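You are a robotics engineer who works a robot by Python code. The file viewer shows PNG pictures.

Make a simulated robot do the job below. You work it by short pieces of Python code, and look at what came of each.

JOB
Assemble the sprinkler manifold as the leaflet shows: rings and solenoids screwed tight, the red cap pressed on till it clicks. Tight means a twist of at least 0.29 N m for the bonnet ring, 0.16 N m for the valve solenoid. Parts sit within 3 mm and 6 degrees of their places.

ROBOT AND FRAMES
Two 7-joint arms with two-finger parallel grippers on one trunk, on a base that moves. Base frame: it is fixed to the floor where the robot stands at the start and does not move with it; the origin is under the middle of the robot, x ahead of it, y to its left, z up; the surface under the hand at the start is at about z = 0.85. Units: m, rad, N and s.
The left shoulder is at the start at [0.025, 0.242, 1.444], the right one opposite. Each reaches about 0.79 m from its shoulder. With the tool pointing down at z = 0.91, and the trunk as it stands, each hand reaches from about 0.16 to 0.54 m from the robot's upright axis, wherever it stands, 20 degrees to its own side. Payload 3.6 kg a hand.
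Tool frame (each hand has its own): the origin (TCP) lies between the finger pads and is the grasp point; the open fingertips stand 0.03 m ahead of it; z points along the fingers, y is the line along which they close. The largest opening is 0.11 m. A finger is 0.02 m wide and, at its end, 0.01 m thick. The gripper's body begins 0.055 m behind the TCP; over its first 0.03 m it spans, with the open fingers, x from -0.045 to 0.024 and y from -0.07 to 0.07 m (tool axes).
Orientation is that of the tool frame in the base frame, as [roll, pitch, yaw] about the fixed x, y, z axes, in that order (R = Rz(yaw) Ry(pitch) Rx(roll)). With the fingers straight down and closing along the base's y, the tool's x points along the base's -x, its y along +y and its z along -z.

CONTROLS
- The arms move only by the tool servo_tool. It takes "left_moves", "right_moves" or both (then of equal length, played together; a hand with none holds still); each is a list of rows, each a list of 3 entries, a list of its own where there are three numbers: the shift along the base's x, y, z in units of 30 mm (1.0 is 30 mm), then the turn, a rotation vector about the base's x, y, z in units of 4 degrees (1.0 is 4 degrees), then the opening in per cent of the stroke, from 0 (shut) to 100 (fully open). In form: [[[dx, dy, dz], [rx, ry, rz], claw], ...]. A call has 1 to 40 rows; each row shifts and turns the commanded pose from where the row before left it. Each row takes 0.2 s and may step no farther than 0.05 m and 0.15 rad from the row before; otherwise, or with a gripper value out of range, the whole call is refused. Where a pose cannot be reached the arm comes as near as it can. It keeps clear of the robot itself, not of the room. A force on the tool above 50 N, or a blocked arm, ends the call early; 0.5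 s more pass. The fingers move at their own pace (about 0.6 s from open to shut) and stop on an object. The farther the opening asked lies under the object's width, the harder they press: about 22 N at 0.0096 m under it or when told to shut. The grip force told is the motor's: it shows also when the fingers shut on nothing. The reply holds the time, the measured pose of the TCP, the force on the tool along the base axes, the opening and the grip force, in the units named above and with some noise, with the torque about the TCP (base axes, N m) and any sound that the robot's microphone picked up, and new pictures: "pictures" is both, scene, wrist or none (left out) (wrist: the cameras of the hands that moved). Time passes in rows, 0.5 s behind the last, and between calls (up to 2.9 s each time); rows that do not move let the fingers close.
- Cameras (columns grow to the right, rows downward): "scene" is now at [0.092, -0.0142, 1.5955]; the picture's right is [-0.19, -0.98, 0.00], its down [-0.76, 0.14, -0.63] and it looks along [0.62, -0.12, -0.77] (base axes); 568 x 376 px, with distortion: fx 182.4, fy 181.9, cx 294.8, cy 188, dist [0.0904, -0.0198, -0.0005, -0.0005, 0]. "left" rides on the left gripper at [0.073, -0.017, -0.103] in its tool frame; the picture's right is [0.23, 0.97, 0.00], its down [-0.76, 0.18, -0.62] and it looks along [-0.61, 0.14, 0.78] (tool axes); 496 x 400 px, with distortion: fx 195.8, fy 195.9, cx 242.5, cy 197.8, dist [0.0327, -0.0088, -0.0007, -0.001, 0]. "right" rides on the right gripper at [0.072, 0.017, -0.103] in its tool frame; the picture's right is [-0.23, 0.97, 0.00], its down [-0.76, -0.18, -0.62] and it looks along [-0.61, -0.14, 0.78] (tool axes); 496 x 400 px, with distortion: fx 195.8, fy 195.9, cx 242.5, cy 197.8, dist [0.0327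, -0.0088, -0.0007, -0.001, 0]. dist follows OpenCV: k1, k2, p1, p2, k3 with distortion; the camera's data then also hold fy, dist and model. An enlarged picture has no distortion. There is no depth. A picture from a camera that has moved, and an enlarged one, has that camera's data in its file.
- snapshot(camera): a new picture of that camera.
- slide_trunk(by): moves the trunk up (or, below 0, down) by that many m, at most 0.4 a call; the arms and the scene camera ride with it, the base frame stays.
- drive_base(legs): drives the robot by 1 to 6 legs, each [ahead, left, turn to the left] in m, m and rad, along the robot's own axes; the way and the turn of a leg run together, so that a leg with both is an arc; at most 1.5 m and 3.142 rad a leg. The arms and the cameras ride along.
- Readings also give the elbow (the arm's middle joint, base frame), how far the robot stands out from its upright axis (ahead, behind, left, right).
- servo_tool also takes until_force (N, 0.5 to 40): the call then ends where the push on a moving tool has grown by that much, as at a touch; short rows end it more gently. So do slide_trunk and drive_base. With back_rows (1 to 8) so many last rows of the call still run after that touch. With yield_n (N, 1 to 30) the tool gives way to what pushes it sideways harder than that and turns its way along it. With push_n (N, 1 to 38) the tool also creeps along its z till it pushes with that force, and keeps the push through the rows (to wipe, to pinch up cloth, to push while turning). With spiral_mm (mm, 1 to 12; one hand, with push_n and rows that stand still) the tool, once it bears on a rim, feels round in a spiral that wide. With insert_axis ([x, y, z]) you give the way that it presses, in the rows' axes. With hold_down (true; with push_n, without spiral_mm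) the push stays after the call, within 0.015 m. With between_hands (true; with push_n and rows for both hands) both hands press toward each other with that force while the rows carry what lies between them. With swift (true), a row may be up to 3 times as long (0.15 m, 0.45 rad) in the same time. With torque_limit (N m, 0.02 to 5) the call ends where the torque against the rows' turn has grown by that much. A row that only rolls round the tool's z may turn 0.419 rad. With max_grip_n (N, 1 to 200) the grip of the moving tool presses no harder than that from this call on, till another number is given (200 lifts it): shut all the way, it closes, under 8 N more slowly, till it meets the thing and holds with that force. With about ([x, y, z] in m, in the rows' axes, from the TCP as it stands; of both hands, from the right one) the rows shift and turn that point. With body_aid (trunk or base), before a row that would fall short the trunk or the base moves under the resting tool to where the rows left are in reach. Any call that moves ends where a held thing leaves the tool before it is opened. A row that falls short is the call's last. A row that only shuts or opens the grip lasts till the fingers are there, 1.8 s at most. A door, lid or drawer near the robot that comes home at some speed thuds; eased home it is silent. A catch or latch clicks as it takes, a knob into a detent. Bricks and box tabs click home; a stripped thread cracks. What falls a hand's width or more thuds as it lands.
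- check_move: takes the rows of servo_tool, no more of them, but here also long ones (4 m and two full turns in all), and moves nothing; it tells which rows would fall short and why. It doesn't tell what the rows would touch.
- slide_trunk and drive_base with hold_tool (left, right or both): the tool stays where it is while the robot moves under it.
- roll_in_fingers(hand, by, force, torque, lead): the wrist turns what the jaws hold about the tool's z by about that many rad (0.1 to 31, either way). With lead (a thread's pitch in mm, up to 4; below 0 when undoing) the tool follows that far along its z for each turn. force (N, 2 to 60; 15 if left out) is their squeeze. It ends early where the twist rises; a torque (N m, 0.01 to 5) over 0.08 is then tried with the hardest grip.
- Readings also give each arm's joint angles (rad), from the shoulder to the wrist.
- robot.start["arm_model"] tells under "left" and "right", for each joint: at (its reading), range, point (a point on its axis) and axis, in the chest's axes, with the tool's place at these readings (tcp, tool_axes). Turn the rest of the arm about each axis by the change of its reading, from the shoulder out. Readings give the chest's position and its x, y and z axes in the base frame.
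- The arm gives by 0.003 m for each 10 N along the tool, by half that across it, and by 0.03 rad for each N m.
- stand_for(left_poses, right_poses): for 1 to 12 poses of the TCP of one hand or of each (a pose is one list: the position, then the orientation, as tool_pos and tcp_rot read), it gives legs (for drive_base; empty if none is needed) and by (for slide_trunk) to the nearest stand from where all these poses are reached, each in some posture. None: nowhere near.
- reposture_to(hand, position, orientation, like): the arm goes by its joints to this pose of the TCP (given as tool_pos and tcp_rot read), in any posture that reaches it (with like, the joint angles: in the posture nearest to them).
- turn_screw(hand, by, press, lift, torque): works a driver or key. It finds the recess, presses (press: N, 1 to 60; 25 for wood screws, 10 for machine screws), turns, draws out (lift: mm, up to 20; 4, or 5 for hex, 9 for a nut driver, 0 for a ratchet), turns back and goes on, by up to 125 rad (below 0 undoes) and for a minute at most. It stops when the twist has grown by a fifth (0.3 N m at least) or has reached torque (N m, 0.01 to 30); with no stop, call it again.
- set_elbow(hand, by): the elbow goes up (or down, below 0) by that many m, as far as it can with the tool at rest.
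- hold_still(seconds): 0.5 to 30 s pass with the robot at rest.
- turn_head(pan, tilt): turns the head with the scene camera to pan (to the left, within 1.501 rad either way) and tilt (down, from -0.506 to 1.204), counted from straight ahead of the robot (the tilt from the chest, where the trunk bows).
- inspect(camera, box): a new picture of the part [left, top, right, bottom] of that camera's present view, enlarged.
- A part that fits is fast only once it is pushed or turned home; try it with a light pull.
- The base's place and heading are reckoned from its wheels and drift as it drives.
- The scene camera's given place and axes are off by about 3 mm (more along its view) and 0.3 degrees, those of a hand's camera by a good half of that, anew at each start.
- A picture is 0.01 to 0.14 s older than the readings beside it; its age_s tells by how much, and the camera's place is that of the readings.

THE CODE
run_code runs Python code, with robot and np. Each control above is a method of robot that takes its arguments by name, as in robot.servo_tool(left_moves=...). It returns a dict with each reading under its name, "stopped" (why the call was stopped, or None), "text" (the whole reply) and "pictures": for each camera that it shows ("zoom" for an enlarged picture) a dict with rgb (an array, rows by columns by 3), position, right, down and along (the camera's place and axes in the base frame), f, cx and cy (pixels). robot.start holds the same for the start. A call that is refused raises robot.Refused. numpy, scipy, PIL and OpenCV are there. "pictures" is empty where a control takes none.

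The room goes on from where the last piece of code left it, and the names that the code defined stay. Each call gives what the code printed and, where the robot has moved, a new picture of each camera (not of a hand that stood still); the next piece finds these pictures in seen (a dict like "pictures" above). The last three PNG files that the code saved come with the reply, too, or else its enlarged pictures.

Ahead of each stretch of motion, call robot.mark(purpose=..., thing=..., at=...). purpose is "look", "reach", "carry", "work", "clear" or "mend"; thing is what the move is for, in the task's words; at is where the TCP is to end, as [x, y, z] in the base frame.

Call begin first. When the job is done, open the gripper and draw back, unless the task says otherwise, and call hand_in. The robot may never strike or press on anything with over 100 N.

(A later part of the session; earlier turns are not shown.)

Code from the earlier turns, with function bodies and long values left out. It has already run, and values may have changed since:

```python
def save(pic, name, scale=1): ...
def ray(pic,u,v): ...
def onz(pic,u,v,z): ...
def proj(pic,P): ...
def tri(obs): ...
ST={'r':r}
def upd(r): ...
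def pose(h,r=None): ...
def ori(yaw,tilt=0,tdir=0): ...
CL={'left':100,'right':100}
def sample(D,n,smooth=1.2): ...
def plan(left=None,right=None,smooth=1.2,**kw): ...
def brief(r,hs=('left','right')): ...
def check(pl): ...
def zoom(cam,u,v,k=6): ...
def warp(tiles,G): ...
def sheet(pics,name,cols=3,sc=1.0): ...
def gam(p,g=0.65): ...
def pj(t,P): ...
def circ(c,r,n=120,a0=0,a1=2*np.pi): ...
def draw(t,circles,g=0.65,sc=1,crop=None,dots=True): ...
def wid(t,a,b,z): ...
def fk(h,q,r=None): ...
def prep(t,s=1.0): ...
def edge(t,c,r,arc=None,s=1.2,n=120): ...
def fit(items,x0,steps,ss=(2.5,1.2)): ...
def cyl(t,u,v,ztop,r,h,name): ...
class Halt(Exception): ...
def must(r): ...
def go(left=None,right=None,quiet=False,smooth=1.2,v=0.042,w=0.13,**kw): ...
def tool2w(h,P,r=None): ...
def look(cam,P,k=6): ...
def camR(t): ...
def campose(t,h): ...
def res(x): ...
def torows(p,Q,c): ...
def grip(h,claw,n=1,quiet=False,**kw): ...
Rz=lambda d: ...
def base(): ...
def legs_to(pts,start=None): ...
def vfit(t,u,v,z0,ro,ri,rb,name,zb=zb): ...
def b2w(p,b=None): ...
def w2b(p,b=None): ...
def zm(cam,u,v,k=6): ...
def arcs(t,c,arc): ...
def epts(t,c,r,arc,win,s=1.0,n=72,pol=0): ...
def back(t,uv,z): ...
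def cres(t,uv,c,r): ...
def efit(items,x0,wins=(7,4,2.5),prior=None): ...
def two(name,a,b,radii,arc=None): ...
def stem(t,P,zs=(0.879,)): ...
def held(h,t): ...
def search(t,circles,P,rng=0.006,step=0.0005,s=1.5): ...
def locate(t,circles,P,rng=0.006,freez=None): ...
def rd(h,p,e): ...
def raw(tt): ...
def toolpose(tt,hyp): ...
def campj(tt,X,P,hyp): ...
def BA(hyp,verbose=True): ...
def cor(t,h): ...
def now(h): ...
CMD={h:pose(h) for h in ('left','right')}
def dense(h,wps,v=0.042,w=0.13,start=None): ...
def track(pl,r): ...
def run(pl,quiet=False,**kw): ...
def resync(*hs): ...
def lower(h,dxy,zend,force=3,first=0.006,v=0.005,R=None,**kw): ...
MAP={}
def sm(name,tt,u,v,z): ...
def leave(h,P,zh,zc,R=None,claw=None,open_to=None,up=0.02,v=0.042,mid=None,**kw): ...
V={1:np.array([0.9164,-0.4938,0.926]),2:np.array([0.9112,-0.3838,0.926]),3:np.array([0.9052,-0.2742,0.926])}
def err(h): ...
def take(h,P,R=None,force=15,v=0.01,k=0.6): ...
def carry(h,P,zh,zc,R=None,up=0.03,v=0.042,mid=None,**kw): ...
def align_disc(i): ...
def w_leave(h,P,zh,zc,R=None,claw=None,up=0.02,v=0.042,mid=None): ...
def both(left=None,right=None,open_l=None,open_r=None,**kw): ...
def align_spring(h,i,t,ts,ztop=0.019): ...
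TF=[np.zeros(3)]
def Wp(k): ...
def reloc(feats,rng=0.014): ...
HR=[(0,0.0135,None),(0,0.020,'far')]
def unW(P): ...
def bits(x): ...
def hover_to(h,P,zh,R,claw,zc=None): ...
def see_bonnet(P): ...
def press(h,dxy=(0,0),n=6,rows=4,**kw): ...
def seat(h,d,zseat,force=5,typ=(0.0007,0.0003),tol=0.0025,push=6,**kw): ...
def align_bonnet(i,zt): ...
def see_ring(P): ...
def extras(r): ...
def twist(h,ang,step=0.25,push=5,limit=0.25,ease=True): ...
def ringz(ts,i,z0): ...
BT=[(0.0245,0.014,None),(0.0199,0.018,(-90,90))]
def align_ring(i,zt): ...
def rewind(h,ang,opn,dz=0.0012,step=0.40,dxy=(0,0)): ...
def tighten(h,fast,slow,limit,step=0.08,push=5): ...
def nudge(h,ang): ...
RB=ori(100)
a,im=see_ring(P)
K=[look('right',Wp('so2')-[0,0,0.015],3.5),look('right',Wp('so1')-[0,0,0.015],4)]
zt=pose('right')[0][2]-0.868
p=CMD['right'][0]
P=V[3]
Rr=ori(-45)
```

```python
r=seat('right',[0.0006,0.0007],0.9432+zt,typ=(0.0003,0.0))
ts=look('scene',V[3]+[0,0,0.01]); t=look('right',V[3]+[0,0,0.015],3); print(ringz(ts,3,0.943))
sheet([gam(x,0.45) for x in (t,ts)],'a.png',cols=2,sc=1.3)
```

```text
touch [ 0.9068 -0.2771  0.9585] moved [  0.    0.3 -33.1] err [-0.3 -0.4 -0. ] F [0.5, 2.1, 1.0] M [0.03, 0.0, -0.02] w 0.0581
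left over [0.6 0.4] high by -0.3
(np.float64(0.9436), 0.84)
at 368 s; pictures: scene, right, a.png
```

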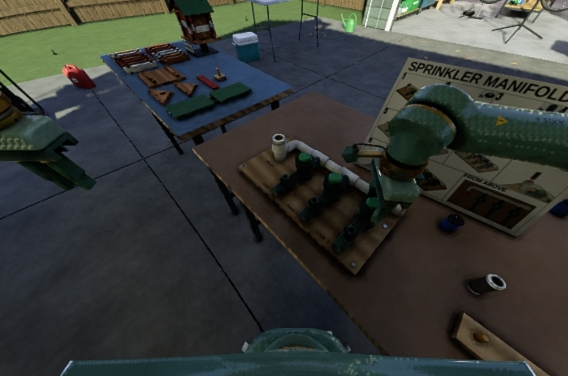

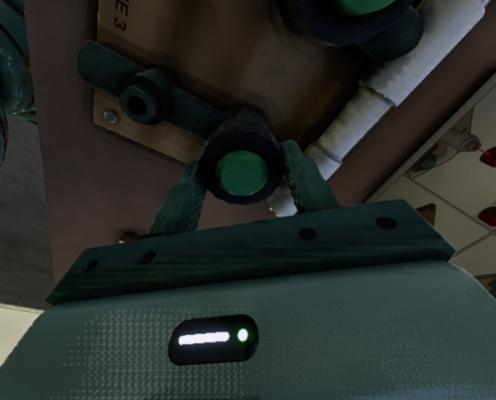

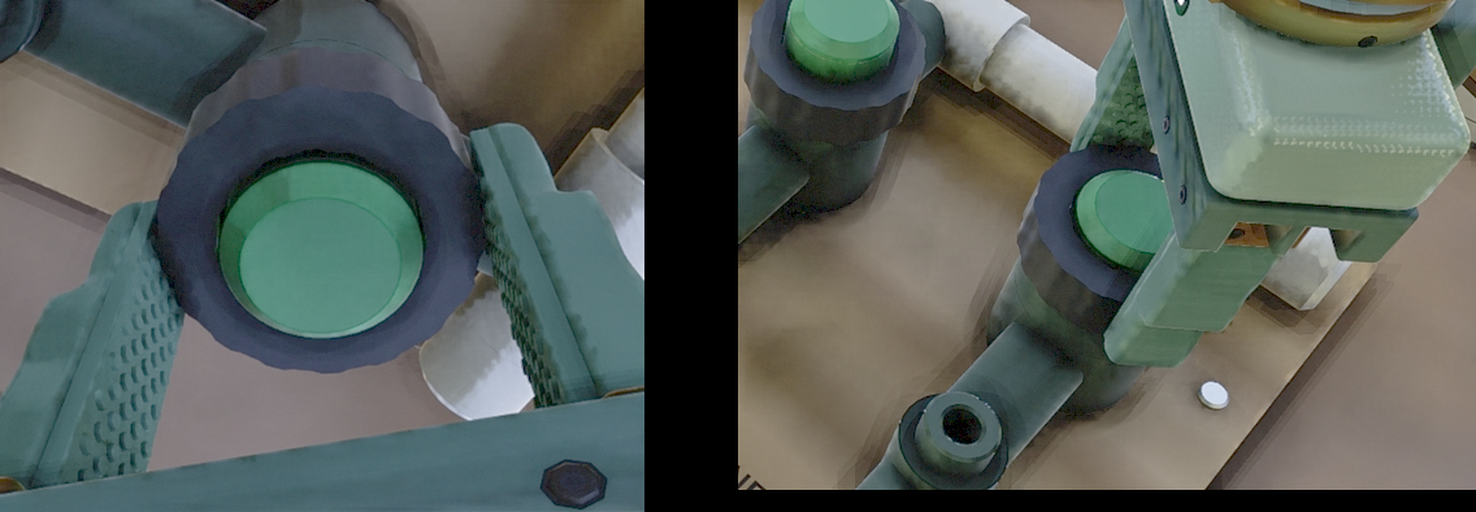

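```python
robot.mark(purpose='work', thing='bonnet ring', at=[V[3][0],V[3][1],0.951])
ok=True
for ang in (3.5,5.3,5.3):
    r=twist('right',ang,step=0.32,limit=0.2)
    if r['stopped']: ok=False; break
    rewind('right',5.3,66,dz=0.002)
if ok: r=tighten('right',3.9,1.45,0.28)
ts=look('scene',V[3]+[0,0,0.01]); t=look('right',V[3]+[0,0,0.015],3); print(ringz(ts,3,0.935))
sheet([gam(x,0.45) for x in (t,ts)],'a.png',cols=2,sc=1.3)
```

```text
turned 3.5 yaw 114.0 [ 0.9081 -0.2791  0.9563] dz -2.2 z [-0.001 -0.    -1.   ] F [4.4, -1.6, 1.4] M [0.01, -0.05, 0.08] w 0.0581 j7 2.246 t 371.1 ["right joints allow a turn about the tool's z of: [0.698, -5.934]"]
 regrip [ 0.9066 -0.2782  0.9565] F [1.6, -3.1, -0.5] M [-0.09, -0.01, 0.03] w 0.0572 j7 -2.436 elb [0.7617, -0.0313, 1.2006] t 375.7
turned 5.3 yaw 114.4 [ 0.908  -0.2782  0.9549] dz -1.6 z [ 0.002  0.004 -1.   ] F [1.5, -1.3, 2.9] M [-0.02, -0.02, 0.03] w 0.0572 j7 2.447 t 379.7 ["right joints allow a turn about the tool's z of: [0.698, -5.934]"]
 regrip [ 0.9075 -0.2782  0.9553] F [3.2, -1.3, 1.0] M [-0.05, 0.0, -0.03] w 0.0579 j7 -2.424 elb [0.7663, -0.0355, 1.2024] t 384.3
turned 5.3 yaw 114.4 [ 0.9066 -0.2796  0.9522] dz -3.1 z [ 0.005  0.001 -1.   ] F [2.3, -1.2, 6.1] M [0.02, -0.06, 0.06] w 0.0579 j7 2.482 t 388.3 ["right joints allow a turn about the tool's z of: [0.698, -5.934]"]
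 regrip [ 0.9072 -0.2773  0.9533] F [1.0, -2.3, 1.9] M [-0.15, -0.11, -0.05] w 0.0579 j7 -2.423 elb [0.7617, -0.034, 1.202] t 393.0
turned 4.84 yaw 140.4 [ 0.908  -0.2785  0.9493] F [0.6, -3.9, 0.9] M [0.14, 0.0, -0.3] w 0.0579 j7 2.089 t 398.9 ["right joints allow a turn about the tool's z of: [1.222, -5.411]", 'stopped in row 28 (right hand): the torque grew by the amount asked; the commanded pose is now the measured one']
(np.float64(0.9342), 0.5)
at 399 s; pictures: scene, right, a.png
```

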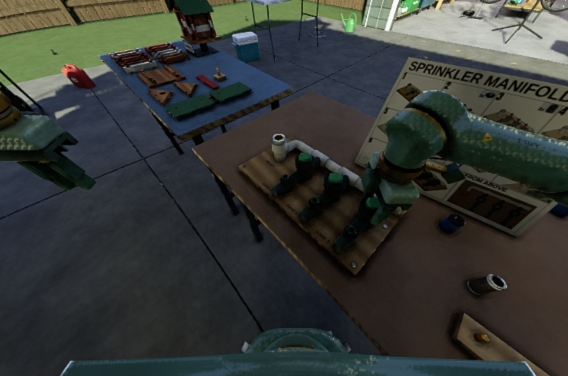

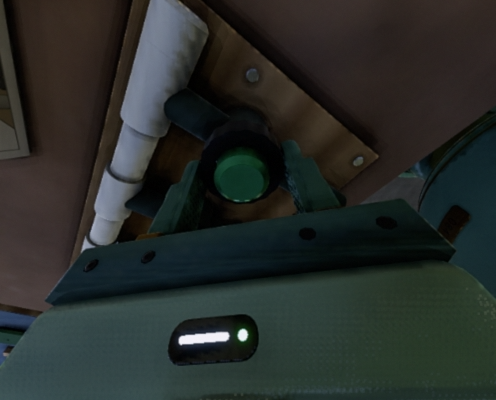

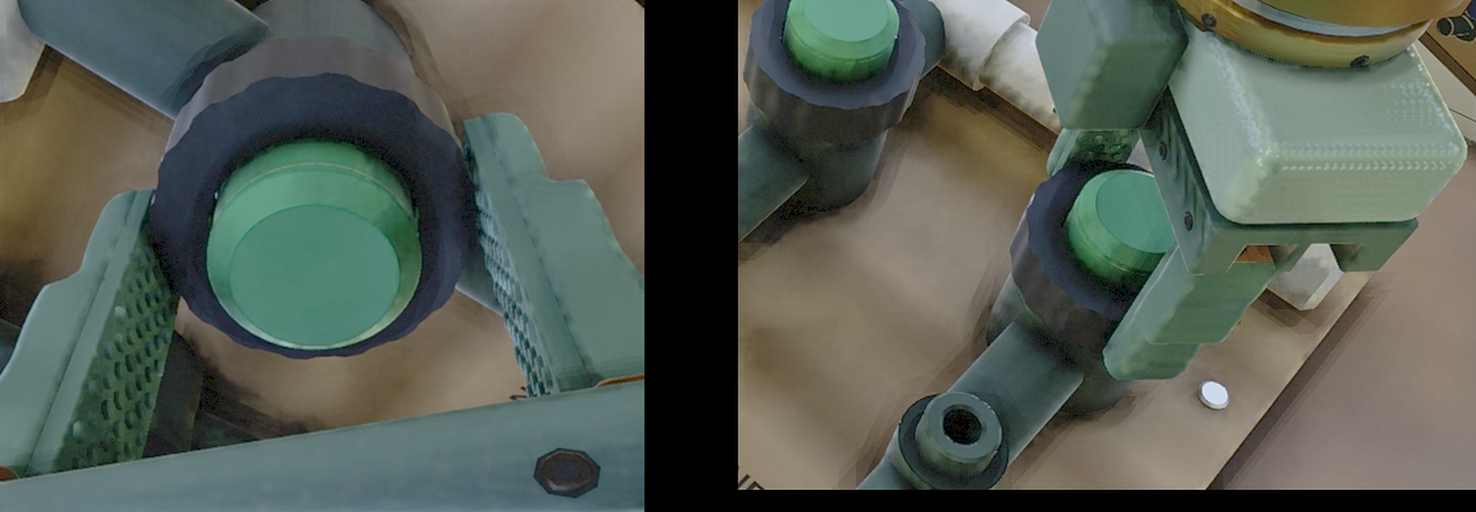

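```python
r=nudge('right',0.11)
```

```text
moved 0.071 F [-1.2, -1.2, 1.4] M [-0.05, 0.01, 0.73] w 0.0578 ["right joints allow a turn about the tool's z of: [1.047, -5.585]"]
at 400 s; pictures: scene, right
```

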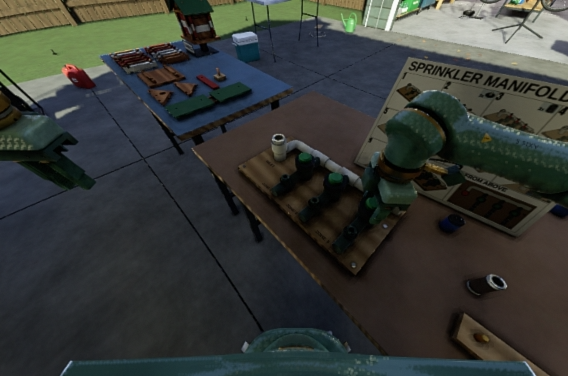

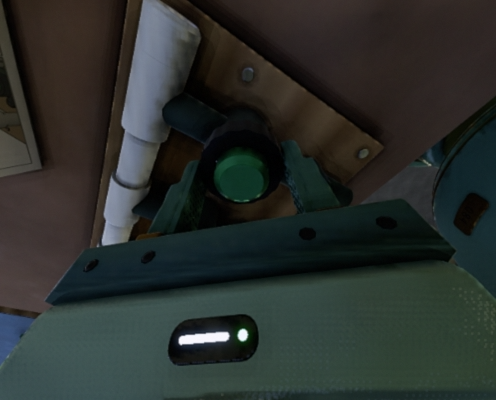

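```python
s=robot.snapshot(camera='scene')['pictures']['scene']; hcam=robot.snapshot(camera='right')['pictures']['right']
sheet([gam(s,0.7),gam(hcam,0.7)],'a.png',cols=2,sc=1.6)
zs=[look('scene',Wp(k)) for k in ('o1','o2','o3','p2')]
sheet([gam(z,0.6) for z in zs],'b.png',cols=2)
brief(ST['r']); print(TF, base())
```

```text
left [ 1.3529 -0.6588  1.0414] yaw 50.0 z [ 0.002  0.006 -1.   ] F [0.2, 0.2, 0.3] M [0.0, 0.0, -0.01] w 0.0222 gf 0.1 
   q [1.951, 1.422, -1.534, 2.025, 2.498, -2.22, 1.415] elb [1.6181, -0.562, 1.1713]
right [ 0.908  -0.2786  0.9493] yaw 136.4 z [ 0.004  0.004 -1.   ] F [-1.2, -1.2, 1.4] M [-0.05, 0.01, 0.73] w 0.0578 gf 21.6 
   q [1.393, 0.796, -1.211, 2.192, -2.519, 2.251, 2.152] elb [0.7651, -0.0345, 1.0814]
t 399.7 base [1.3068, -0.0887, -2.28] chest [1.2635, -0.1378, 1.1583] out [0.461, 0.271, 0.611, 0.516] ["right joints allow a turn about the tool's z of: [1.047, -5.585]", 'stops so far: 1']
[array([ 0.0055,  0.0027, -0.0027])] [ 1.3068 -0.0887 -2.28  ]
at 400 s; pictures: a.png, b.png
```

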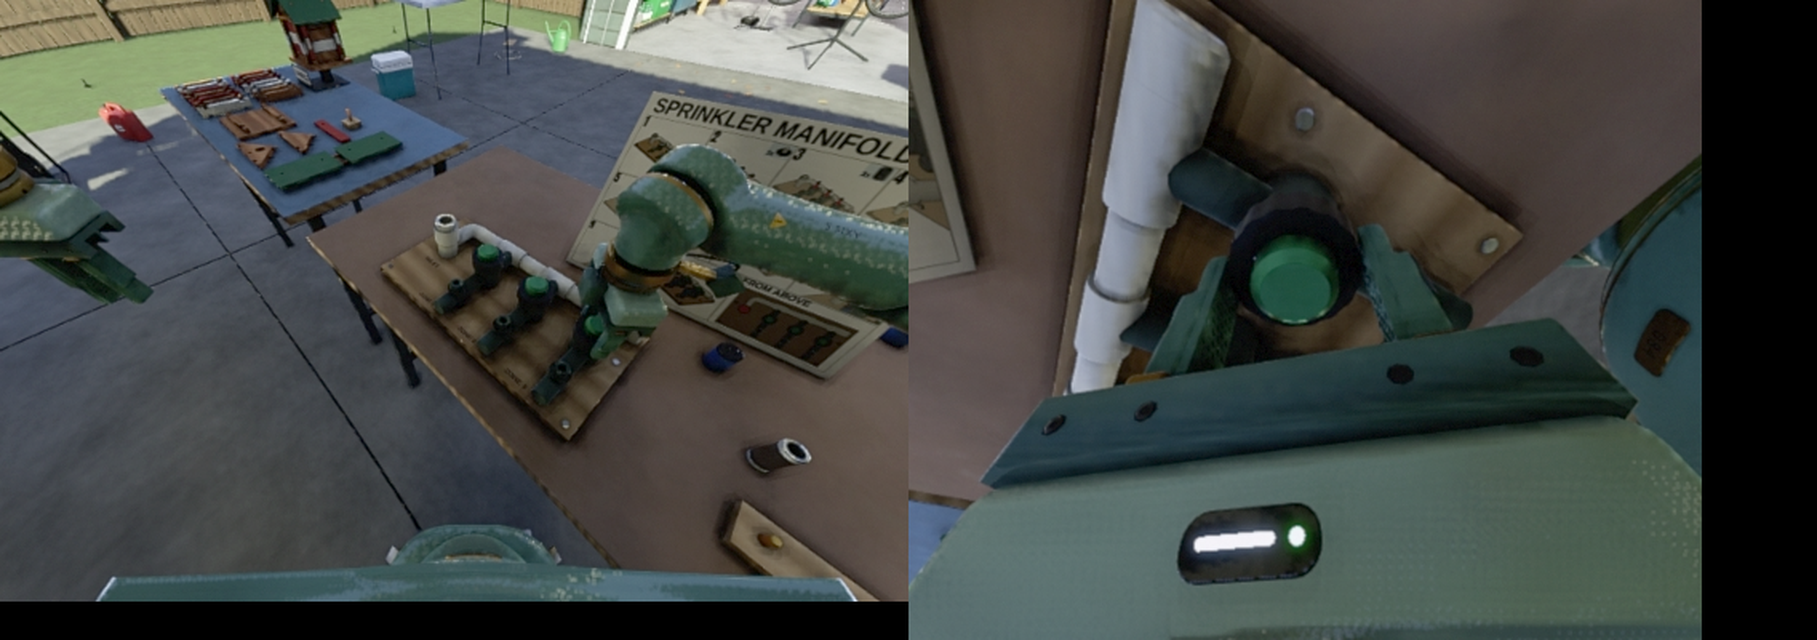

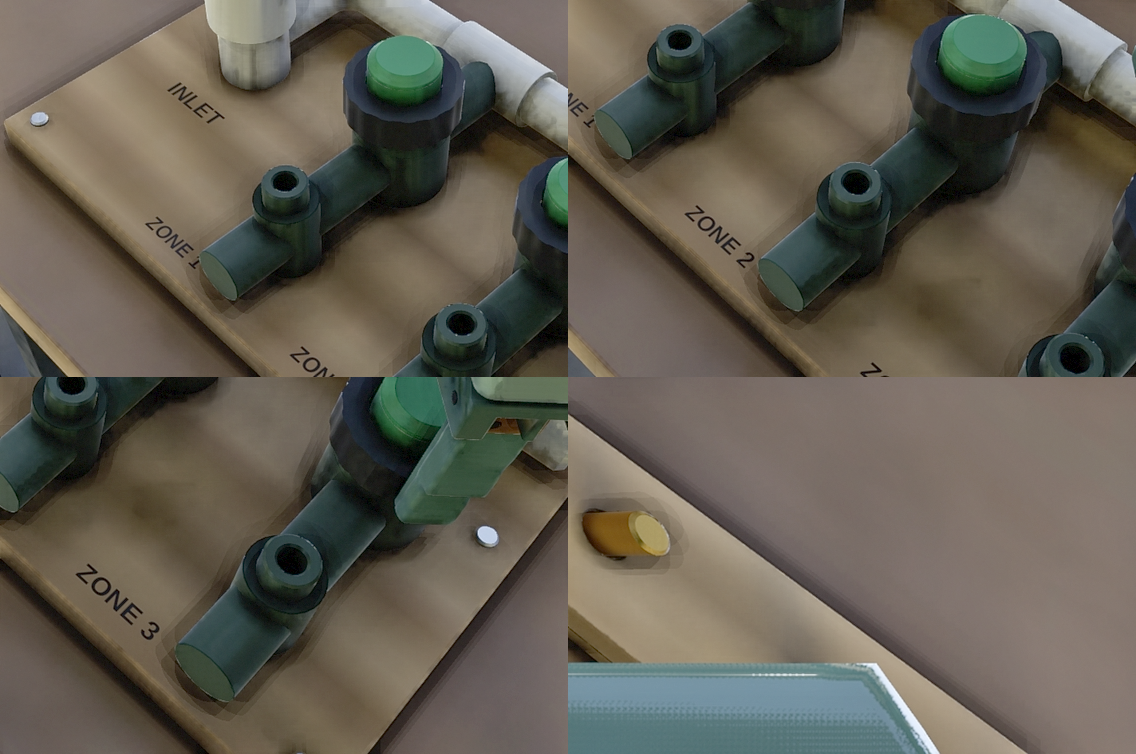

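```python
reloc([('v1',BT),('v2',BT),('h',HR)])
PB={}; ims=[]
for k,t in zip(('o1','o2','o3'),zs[:3]):
    P=Wp(k); o,d=t['position'],P-t['position']; P=o+d*(0.921-o[2])/d[2]
    c=search(t,[(0,0.0055,None),(0,0.0105,None)],P,0.005)
    x,m,n=efit(lambda x:[(t,[x[0],x[1],0.921],x[2],None),(t,[x[0],x[1],0.921],x[3],'far')],[c[0],c[1],0.0058,0.0105],wins=(4,2.5,2))
    c=np.array([x[0],x[1],0.921]); print(k,c,x[2:]*2000,m,n,unW(c)); PB[k]=(unW(t['position']),unW(c))
    ims.append(draw(t,[(c,x[2]),(c,x[3])],0.45,sc=3,crop=(c,200)))
sheet(ims,'a.png',cols=3)
TFB=TF[0].copy()
```

```text
v1 [ 0.9201 -0.4967  0.926 ] 0.47 [70, 70] [ 0.2 -0.3  0. ]
v2 [ 0.9132 -0.3869  0.926 ] 0.47 [67, 68] [-0.4 -0.3  0. ]
h [ 0.9264 -0.6118  0.949 ] 0.24 [72, 72] [-0.  -0.6  0. ]
TF 0.4114982752741161 [ 2.4244 -3.0892] res [-0.3 -0.1  0.2 -0.1  0.1  0.2]
o1 [ 0.9976 -0.493   0.921 ] [12.3615 20.0842] 0.25178893322073104 [72, 72] [ 0.9944 -0.4905  0.921 ]
o2 [ 0.9911 -0.3828  0.921 ] [12.5924 20.2619] 0.3258280044149718 [67, 71] [ 0.9888 -0.3803  0.921 ]
o3 [ 0.9858 -0.2725  0.921 ] [11.1315 22.0911] 0.18240023418436693 [69, 69] [ 0.9842 -0.27    0.921 ]
at 400 s; pictures: c.png, a.png
```

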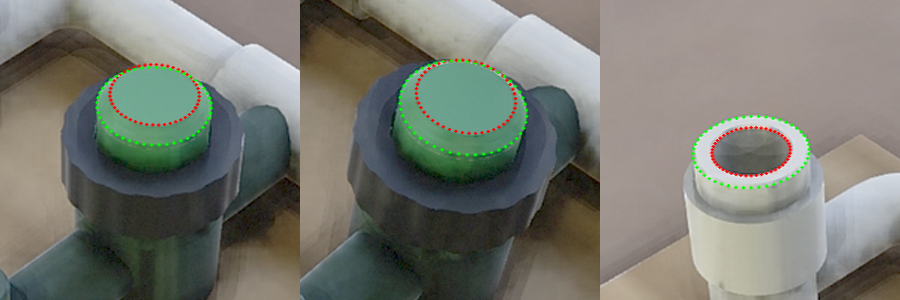

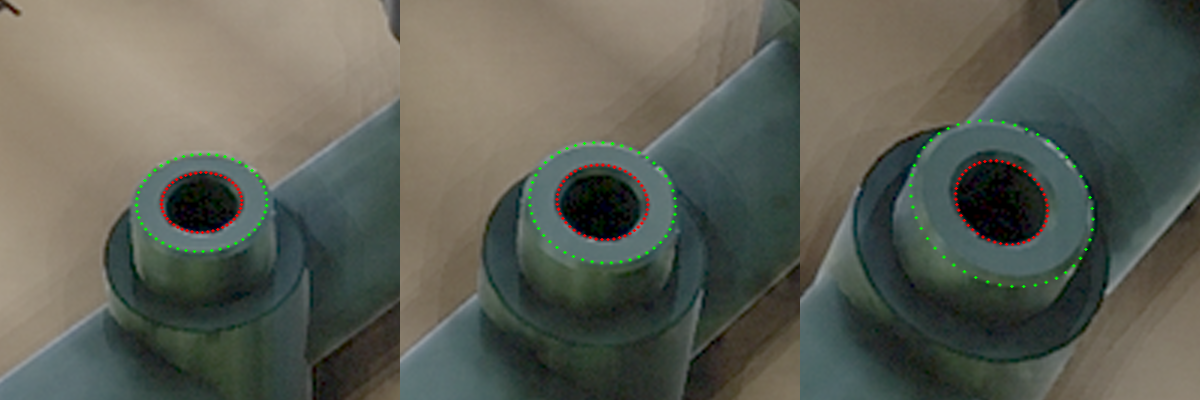

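```python
h='right'; resync('right'); p,R0=CMD[h]
robot.mark(purpose='clear',thing='bonnet ring 3',at=[0.905,-0.255,1.015])
CL[h]=68
pl=plan(right=[([p[0],p[1],p[2]+0.022],R0,68,0.015),([p[0],p[1],p[2]+0.042],ori(142),68,0.025),([0.905,-0.255,1.015],ori(175),45,0.03)])
pl['right_moves'].insert(0,[[0,0,0],[0,0,0],68])
tx=robot.check_move(**pl)['text']; print(tx)
assert 'short' not in tx
must(run(pl))
Pp=Wp('p1')
robot.mark(purpose='reach',thing='brass plunger',at=[Pp[0],Pp[1],0.925])
r=must(robot.drive_base(legs=legs_to([(1.345,-0.33,183)]))); resync(); brief(r)
reloc([('v1',BT),('v2',BT),('h',HR)])
```

```text
every row is in reach
right [ 0.9032 -0.2544  1.0161] yaw 173.5 z [-0.001 -0.005 -1.   ] F [0.4, 0.5, -0.3] M [-0.03, -0.01, -0.01] w 0.0498 gf 0.0 
   q [1.632, 0.885, -1.241, 2.255, -2.292, 2.258, 1.531] elb [0.7568, -0.0125, 1.1386]
t 402.2 base [1.3069, -0.0887, -2.28] chest [1.2637, -0.1378, 1.1583] out [0.454, 0.271, 0.611, 0.535] ["right joints allow a turn about the tool's z of: [1.92, -4.712]", 'stops so far: 1']
   err [-1.3  0.5  0.8]
left [ 0.9672 -0.7641  1.0404] yaw 3.7 z [ 0.006 -0.    -1.   ] F [-0.4, 0.1, 0.1] M [0.02, -0.04, 0.0] w 0.0222 gf 0.0 
   q [1.951, 1.422, -1.534, 2.025, 2.498, -2.22, 1.415] elb [1.2201, -0.8888, 1.17]
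right [ 0.9493 -0.1618  1.0159] yaw 126.9 z [-0.004 -0.006 -1.   ] F [0.2, 0.3, -0.5] M [-0.03, 0.0, 0.0] w 0.0498 gf 0.1 
   q [1.63, 0.887, -1.241, 2.257, -2.293, 2.258, 1.534] elb [1.0223, 0.1127, 1.1372]
t 404.8 base [1.3459, -0.3359, -3.089] chest [1.2828, -0.3401, 1.1567] out [0.453, 0.294, 0.611, 0.536] ['stops so far: 1']
v1 [ 0.9235 -0.5023  0.926 ] 0.27 [68, 69] [ 3.7 -5.5  0. ]
v2 [ 0.9162 -0.3926  0.926 ] 0.26 [68, 69] [ 2.8 -5.5  0. ]
h [ 0.9307 -0.6169  0.949 ] 0.24 [71, 72] [ 4.1 -5.3  0. ]
TF 0.7564539527304452 [ 5.2861 -8.5747] res [-0.2  0.1  0.1  0.1  0.1 -0.1]
at 405 s; pictures: scene, right, left, c.png
```

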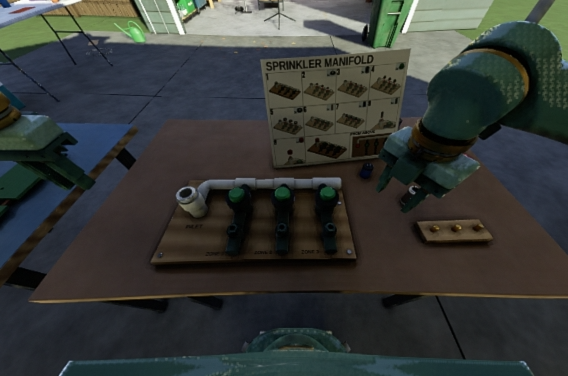

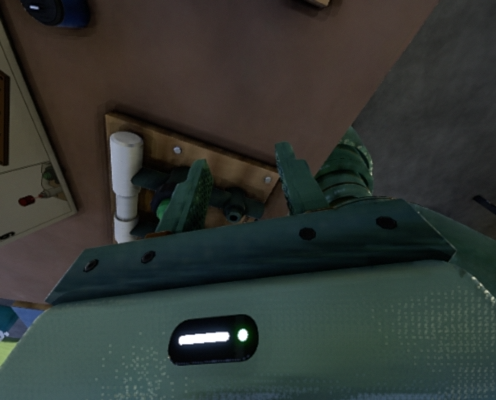

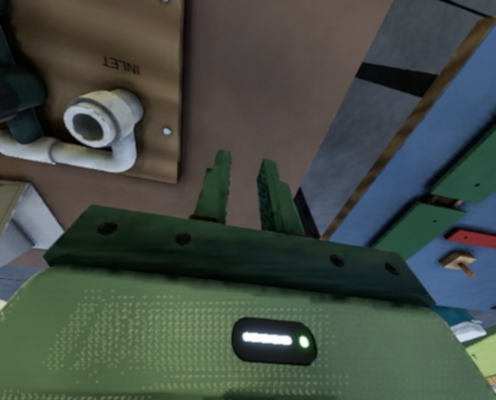

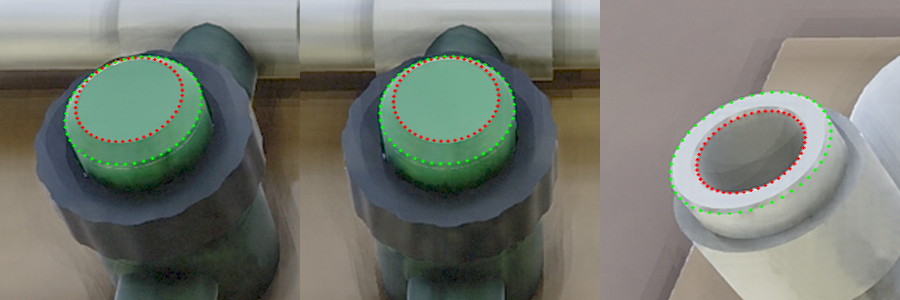

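```python
ims=[]; PA={}
def tri2(obs):
    A=np.zeros((3,3));b=np.zeros(3)
    for o,q in obs:
        d=(q-o)/np.linalg.norm(q-o);M=np.eye(3)-np.outer(d,d);A+=M;b+=M@o
    P=np.linalg.solve(A,b); return P,[round(1000*float(np.linalg.norm(np.cross(P-o,(q-o)/np.linalg.norm(q-o)))),2) for o,q in obs]
PO=[(0,0.0062,None),(0,0.0101,'far')]
for k in ('o1','o2','o3'):
    P=Wp(PB[k][1]); t=look('scene',P)
    c=search(t,[(0,0.0058,None),(0,0.0103,None)],P,0.004)
    x,m,n=efit(lambda x:[(t,[x[0],x[1],0.921],x[2],None),(t,[x[0],x[1],0.921],x[3],'far')],[c[0],c[1],0.0058,0.0105],wins=(4,2.5,2))
    c=np.array([x[0],x[1],0.921]); PA[k]=(unW(t['position']),unW(c)); print(k,c,x[2:]*2000,m,n,unW(c),tri2([PA[k],PB[k]]))
    ims.append(draw(t,[(c,x[2]),(c,x[3])],0.45,sc=3,crop=(c,200)))
for k in ('p1','p2','p3'):
    P=Wp(k); t=look('scene',P); c,m,n=locate(t,[(0,0.0045,None)],P,0.005); print(k,P,c,m,n)
    ims.append(draw(t,[(c,0.0045)],0.6,sc=3,crop=(c,200)))
sheet(ims,'a.png',cols=3)
sheet([gam(zm('scene',u,v),0.8) for u,v in ((320,120),(370,115),(300,150),(360,145))],'b.png',cols=2,sc=1.3)
```

```text
o1 [ 1.0016 -0.4974  0.921 ] [11.0391 21.9792] 0.20188340544148944 [71, 72] [ 0.9949 -0.4899  0.921 ] (array([ 0.9954, -0.4893,  0.9226]), [0.19, 0.19])
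o2 [ 0.9941 -0.3878  0.921 ] [12.4621 20.7879] 0.2564537538937606 [72, 72] [ 0.9889 -0.3803  0.921 ] (array([ 0.9889, -0.3803,  0.9211]), [0.06, 0.06])
o3 [ 0.9876 -0.2778  0.921 ] [12.3257 20.8894] 0.27636463244973203 [70, 71] [ 0.9838 -0.2702  0.921 ] (array([ 0.9835, -0.2701,  0.9201]), [0.14, 0.14])
p1 [ 0.9511 -0.0217  0.883 ] [ 0.9538 -0.021   0.883 ] 0.47 [68]
p2 [0.9453 0.0284 0.883 ] [0.9482 0.0288 0.883 ] 0.42 [63]
p3 [0.9404 0.0781 0.883 ] [0.9421 0.0787 0.883 ] 1.15 [67]
at 405 s; pictures: a.png, b.png
```

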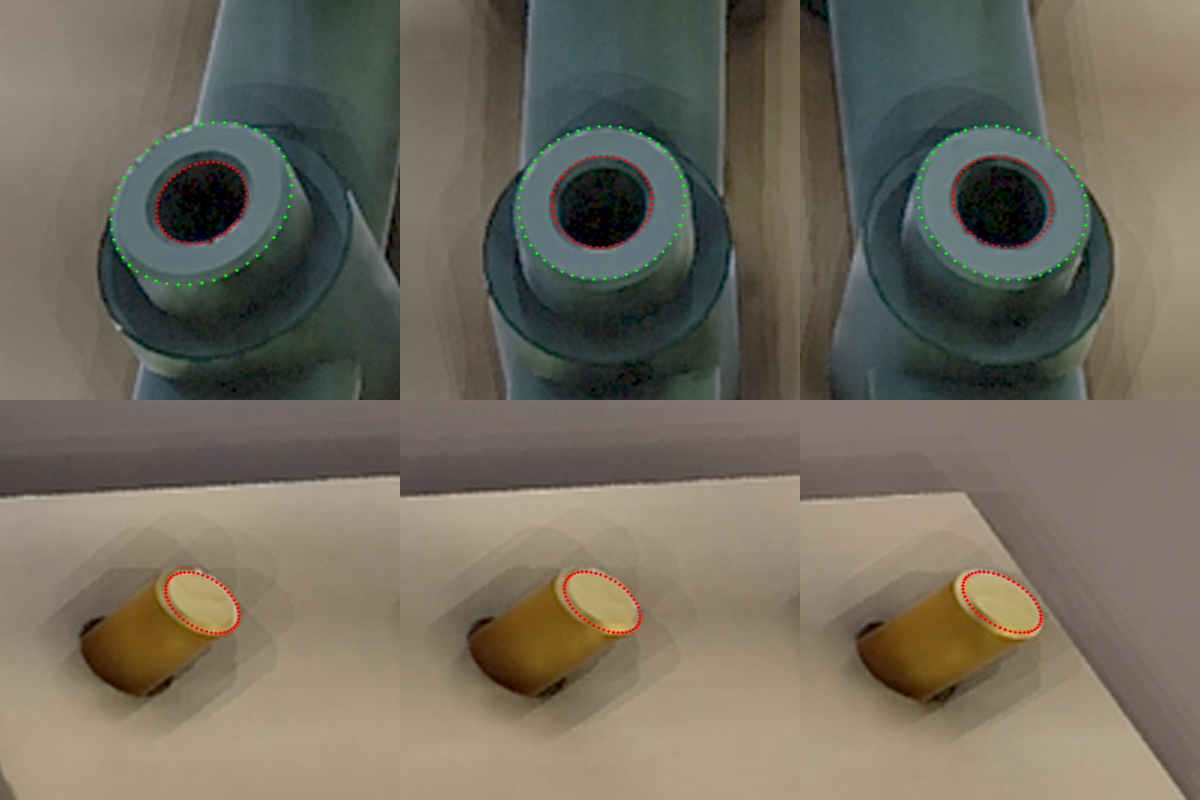

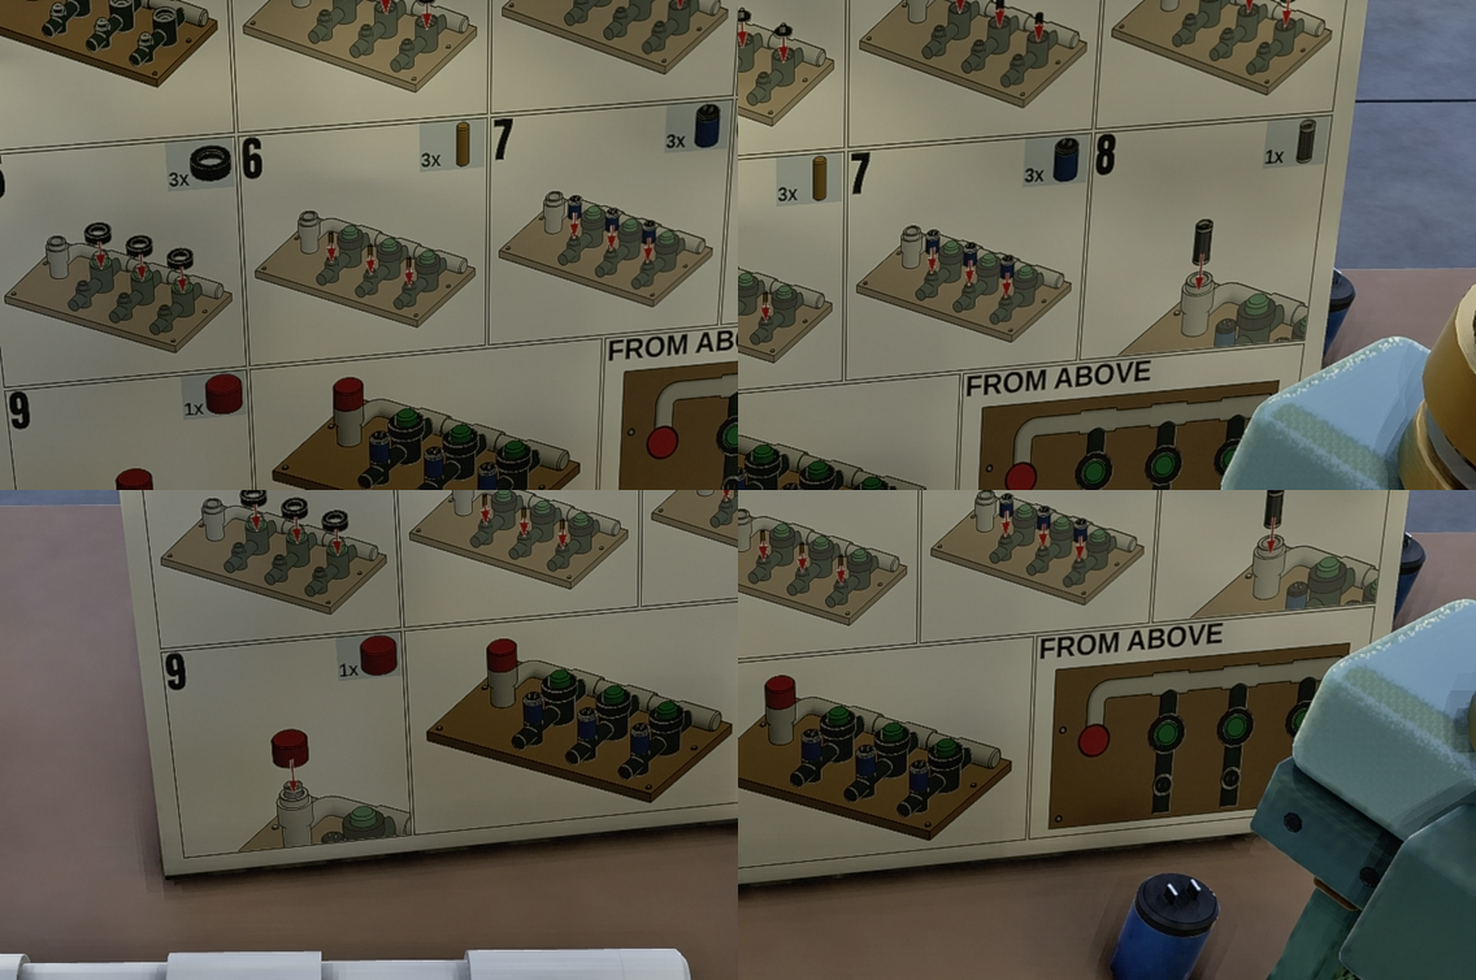

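```python
MAP['o1']=np.array([0.9947,-0.4901,0.921]); MAP['o2']=np.array([0.9889,-0.3803,0.921]); MAP['o3']=np.array([0.9836,-0.2702,0.921])
MAP['p1']=unW([0.9535,-0.0213,0.883]); MAP['p2']=unW([0.9478,0.0285,0.883]); MAP['p3']=unW([0.942,0.0783,0.883])
h='right'; Rp=ori(135); P=Wp('p1')
robot.mark(purpose='reach',thing='brass plunger',at=[P[0],P[1],0.902])
hover_to(h,P,0.926,Rp,36)
t=look('right',P); ts=look('scene',P)
PL=[(0,0.0042,None),(-0.001,0.005,'far')]
c,m,n=locate(t,PL,P,0.004); print(P,c,m,n,'tcp',pose(h)[0])
c2,m,n=locate(ts,PL,P,0.003); print('scene',c2,m,n)
print(tri2([(t['position'],c),(ts['position'],c2)]))
sheet([draw(t,[(c,0.0042),(c-[0,0,0.001],0.005),(c-[0,0,0.015],0.005)],0.6),draw(ts,[(c2,0.0042),(c2-[0,0,0.015],0.005)],0.6)],'a.png',cols=2,sc=1.5)
```

```text
right [ 0.9528 -0.0201  0.9275] yaw 135.0 z [ 0.  0. -1.] F [-0.6, -0.1, 0.4] M [-0.01, 0.01, 0.02] w 0.0397 gf 0.0 
   q [1.398, 1.367, -1.323, 2.257, -2.279, 1.869, 1.129] elb [1.1454, 0.1954, 1.1258]
t 406.8 base [1.346, -0.3356, -3.087] chest [1.2827, -0.3401, 1.1566] out [0.454, 0.294, 0.611, 0.609] ["right joints allow a turn about the tool's z of: [1.92, -4.189]", 'stops so far: 1']
   err [-0.5  0.9  1.1]
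[ 0.9535 -0.0213  0.883 ] [ 0.9546 -0.0232  0.883 ] 0.67 [71, 71] tcp [ 0.9528 -0.0201  0.9275]
scene [ 0.953  -0.0208  0.883 ] 0.26 [72, 66]
(array([ 0.9541, -0.0223,  0.885 ]), [0.03, 0.03])
at 407 s; pictures: scene, right, a.png
```

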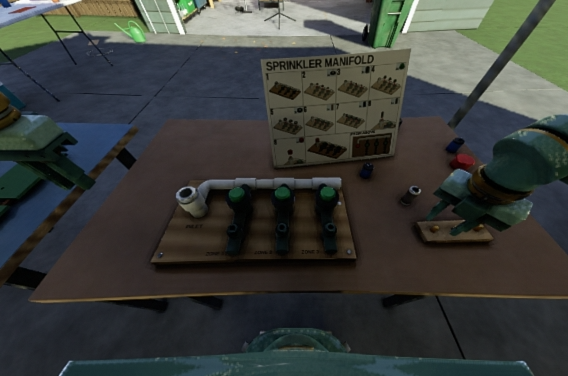

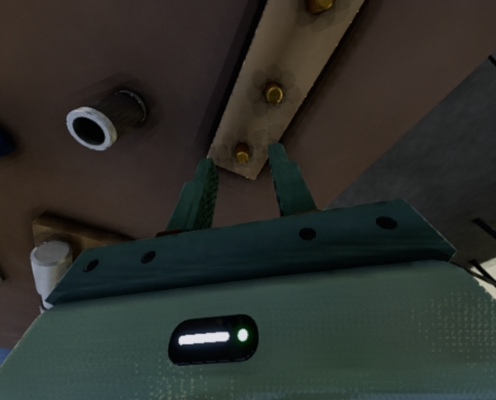

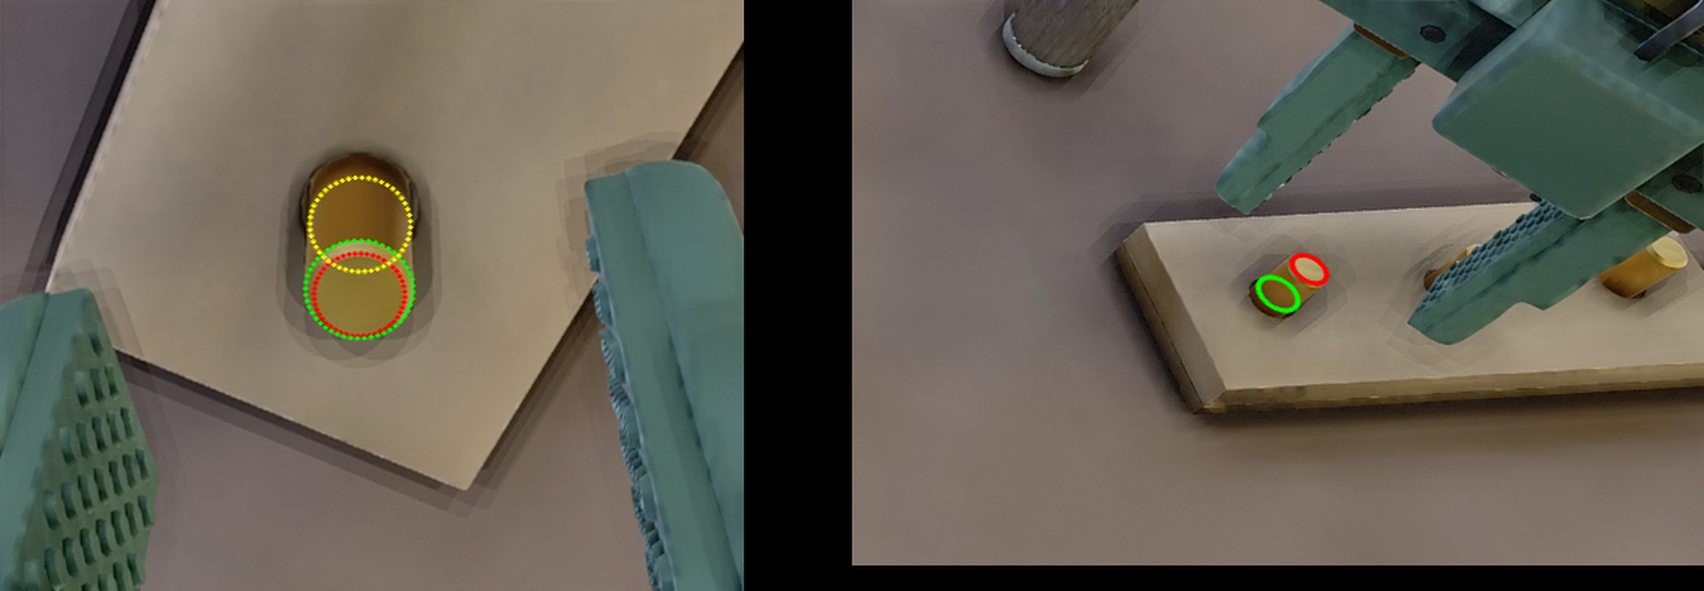

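```python
P=np.array([0.9541,-0.0223,0.903])
take(h,P,Rp,force=15)
G=dict(tcp=pose(h)[0].copy(),P=np.array([0.9541,-0.0223,0.885])); print('offset',np.round((G['P']-G['tcp'])*1000,1))
O=Wp('o1'); print(O)
assert 0.006<ST['r']['right_grip_width']<0.012
robot.mark(purpose='carry',thing='brass plunger',at=[O[0],O[1],0.953])
carry(h,O,0.982,1.005,Rp,up=0.028,mid=[([0.99,-0.2,1.008],Rp,None,0.042)])
t=look('right',O+[0,0,0.003]); ts=look('scene',O+[0,0,0.01])
sheet([gam(t,0.55),gam(ts,0.55)],'a.png',cols=2,sc=1.6)
```

```text
right [ 0.9534 -0.0233  0.9031] yaw 134.9 z [ 0.002 -0.001 -1.   ] F [-0.4, 0.7, 0.8] M [0.0, -0.02, 0.01] w 0.0094 gf 14.9 
   q [1.339, 1.353, -1.346, 2.25, -2.309, 1.799, 1.173] elb [1.1468, 0.1942, 1.1223]
t 409.4 base [1.346, -0.3356, -3.087] chest [1.2827, -0.3402, 1.1566] out [0.454, 0.294, 0.611, 0.608] ["right joints allow a turn about the tool's z of: [1.92, -4.189]", 'stops so far: 1']
   err [-0.8 -0.3  0.6]
offset [  0.7   1.  -18.1]
[ 1.0014 -0.4976  0.921 ]
right [ 1.0034 -0.498   0.9829] yaw 135.3 z [-0.     0.001 -1.   ] F [-1.2, 0.2, -0.1] M [-0.03, -0.01, -0.03] w 0.0093 gf 14.7 
   q [1.635, -0.232, -1.417, 1.553, -2.449, 2.178, 1.838] elb [0.9584, -0.2129, 1.1259]
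t 413.5 base [1.346, -0.3356, -3.087] chest [1.2826, -0.3405, 1.1567] out [0.454, 0.294, 0.611, 0.306] ["right joints allow a turn about the tool's z of: [1.396, -5.061]", 'stops so far: 1']
   err [ 1.5 -0.3  0.7]
at 414 s; pictures: scene, right, a.png
```

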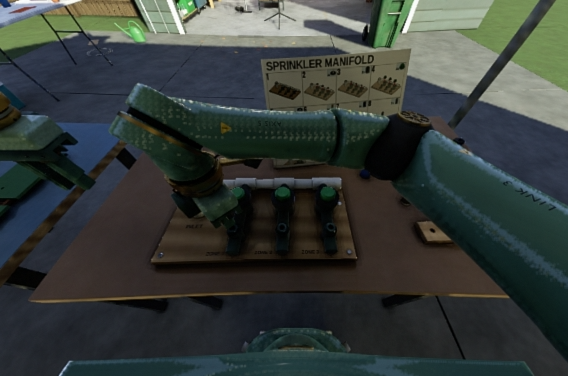

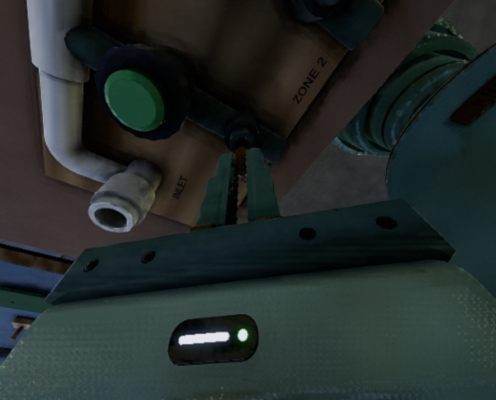

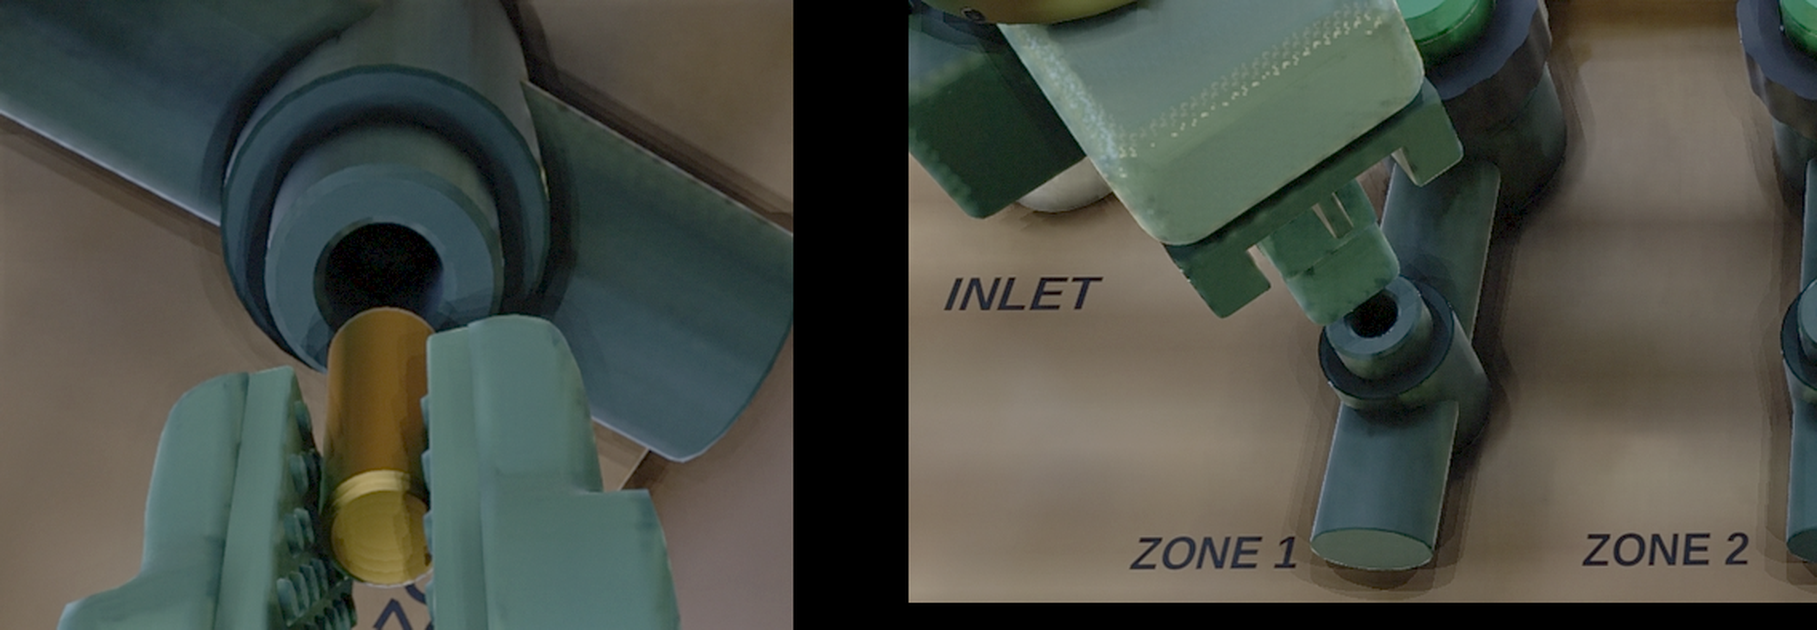

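```python
def port_fit(t,O):
    c=search(t,[(0,0.0062,'near'),(0,0.0101,'near'),(-0.014,0.0155,'near')],O,0.004)
    return c
p,R=pose(h)
T0=p+[0.0003,0,-0.0181]
ct,m,n=locate(t,[(0,0.0042,None),(-0.001,0.005,'far')],T0,0.002); print('top',ct,m,n,np.round((ct-p)*1000,1))
x,m,n=efit(lambda x:[(t,[ct[0],ct[1],x[0]],0.005,(80,190))],[ct[2]-0.033],wins=(8,4,2)); print('bottom z',x,ct[2]-x[0],m,n); zb=x[0]
x,m,n=efit(lambda x:[(t,[x[0],x[1],0.921],0.0062,(30,240)),(t,[x[0],x[1],0.921],0.0101,(30,240))],O[:2],wins=(8,5,3,2)); co=np.array([x[0],x[1],0.921]); print('port',co,m,n,'map',O)
cs,m,n=locate(ts,[(0,0.0062,'near'),(0,0.0101,'near')],O,0.002); print('scene',cs,m,n, tri2([(t['position'],co),(ts['position'],cs)]))
sheet([draw(t,[(ct,0.0042),([ct[0],ct[1],zb],0.005),(co,0.0062),(co,0.0101),(co-[0,0,0.014],0.0155)],0.5,sc=2),draw(ts,[(cs,0.0062),(cs,0.0101),([ct[0],ct[1],zb],0.005)],0.5,sc=2,crop=(cs,300))],'a.png',cols=2)
```

```text
top [ 1.0026 -0.4984  0.9648] 0.56 [54, 64] [ -0.8  -0.4 -18.1]
bottom z [0.9322] 0.03259782983051451 0.687088430284248 [51]
port [ 1.0012 -0.4976  0.921 ] 0.5155650384900562 [30, 54] map [ 1.0014 -0.4976  0.921 ]
scene [ 1.001  -0.4979  0.921 ] 0.25 [72, 70] (array([ 1.0012, -0.4976,  0.9213]), [0.15, 0.15])
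at 414 s; pictures: a.png
```

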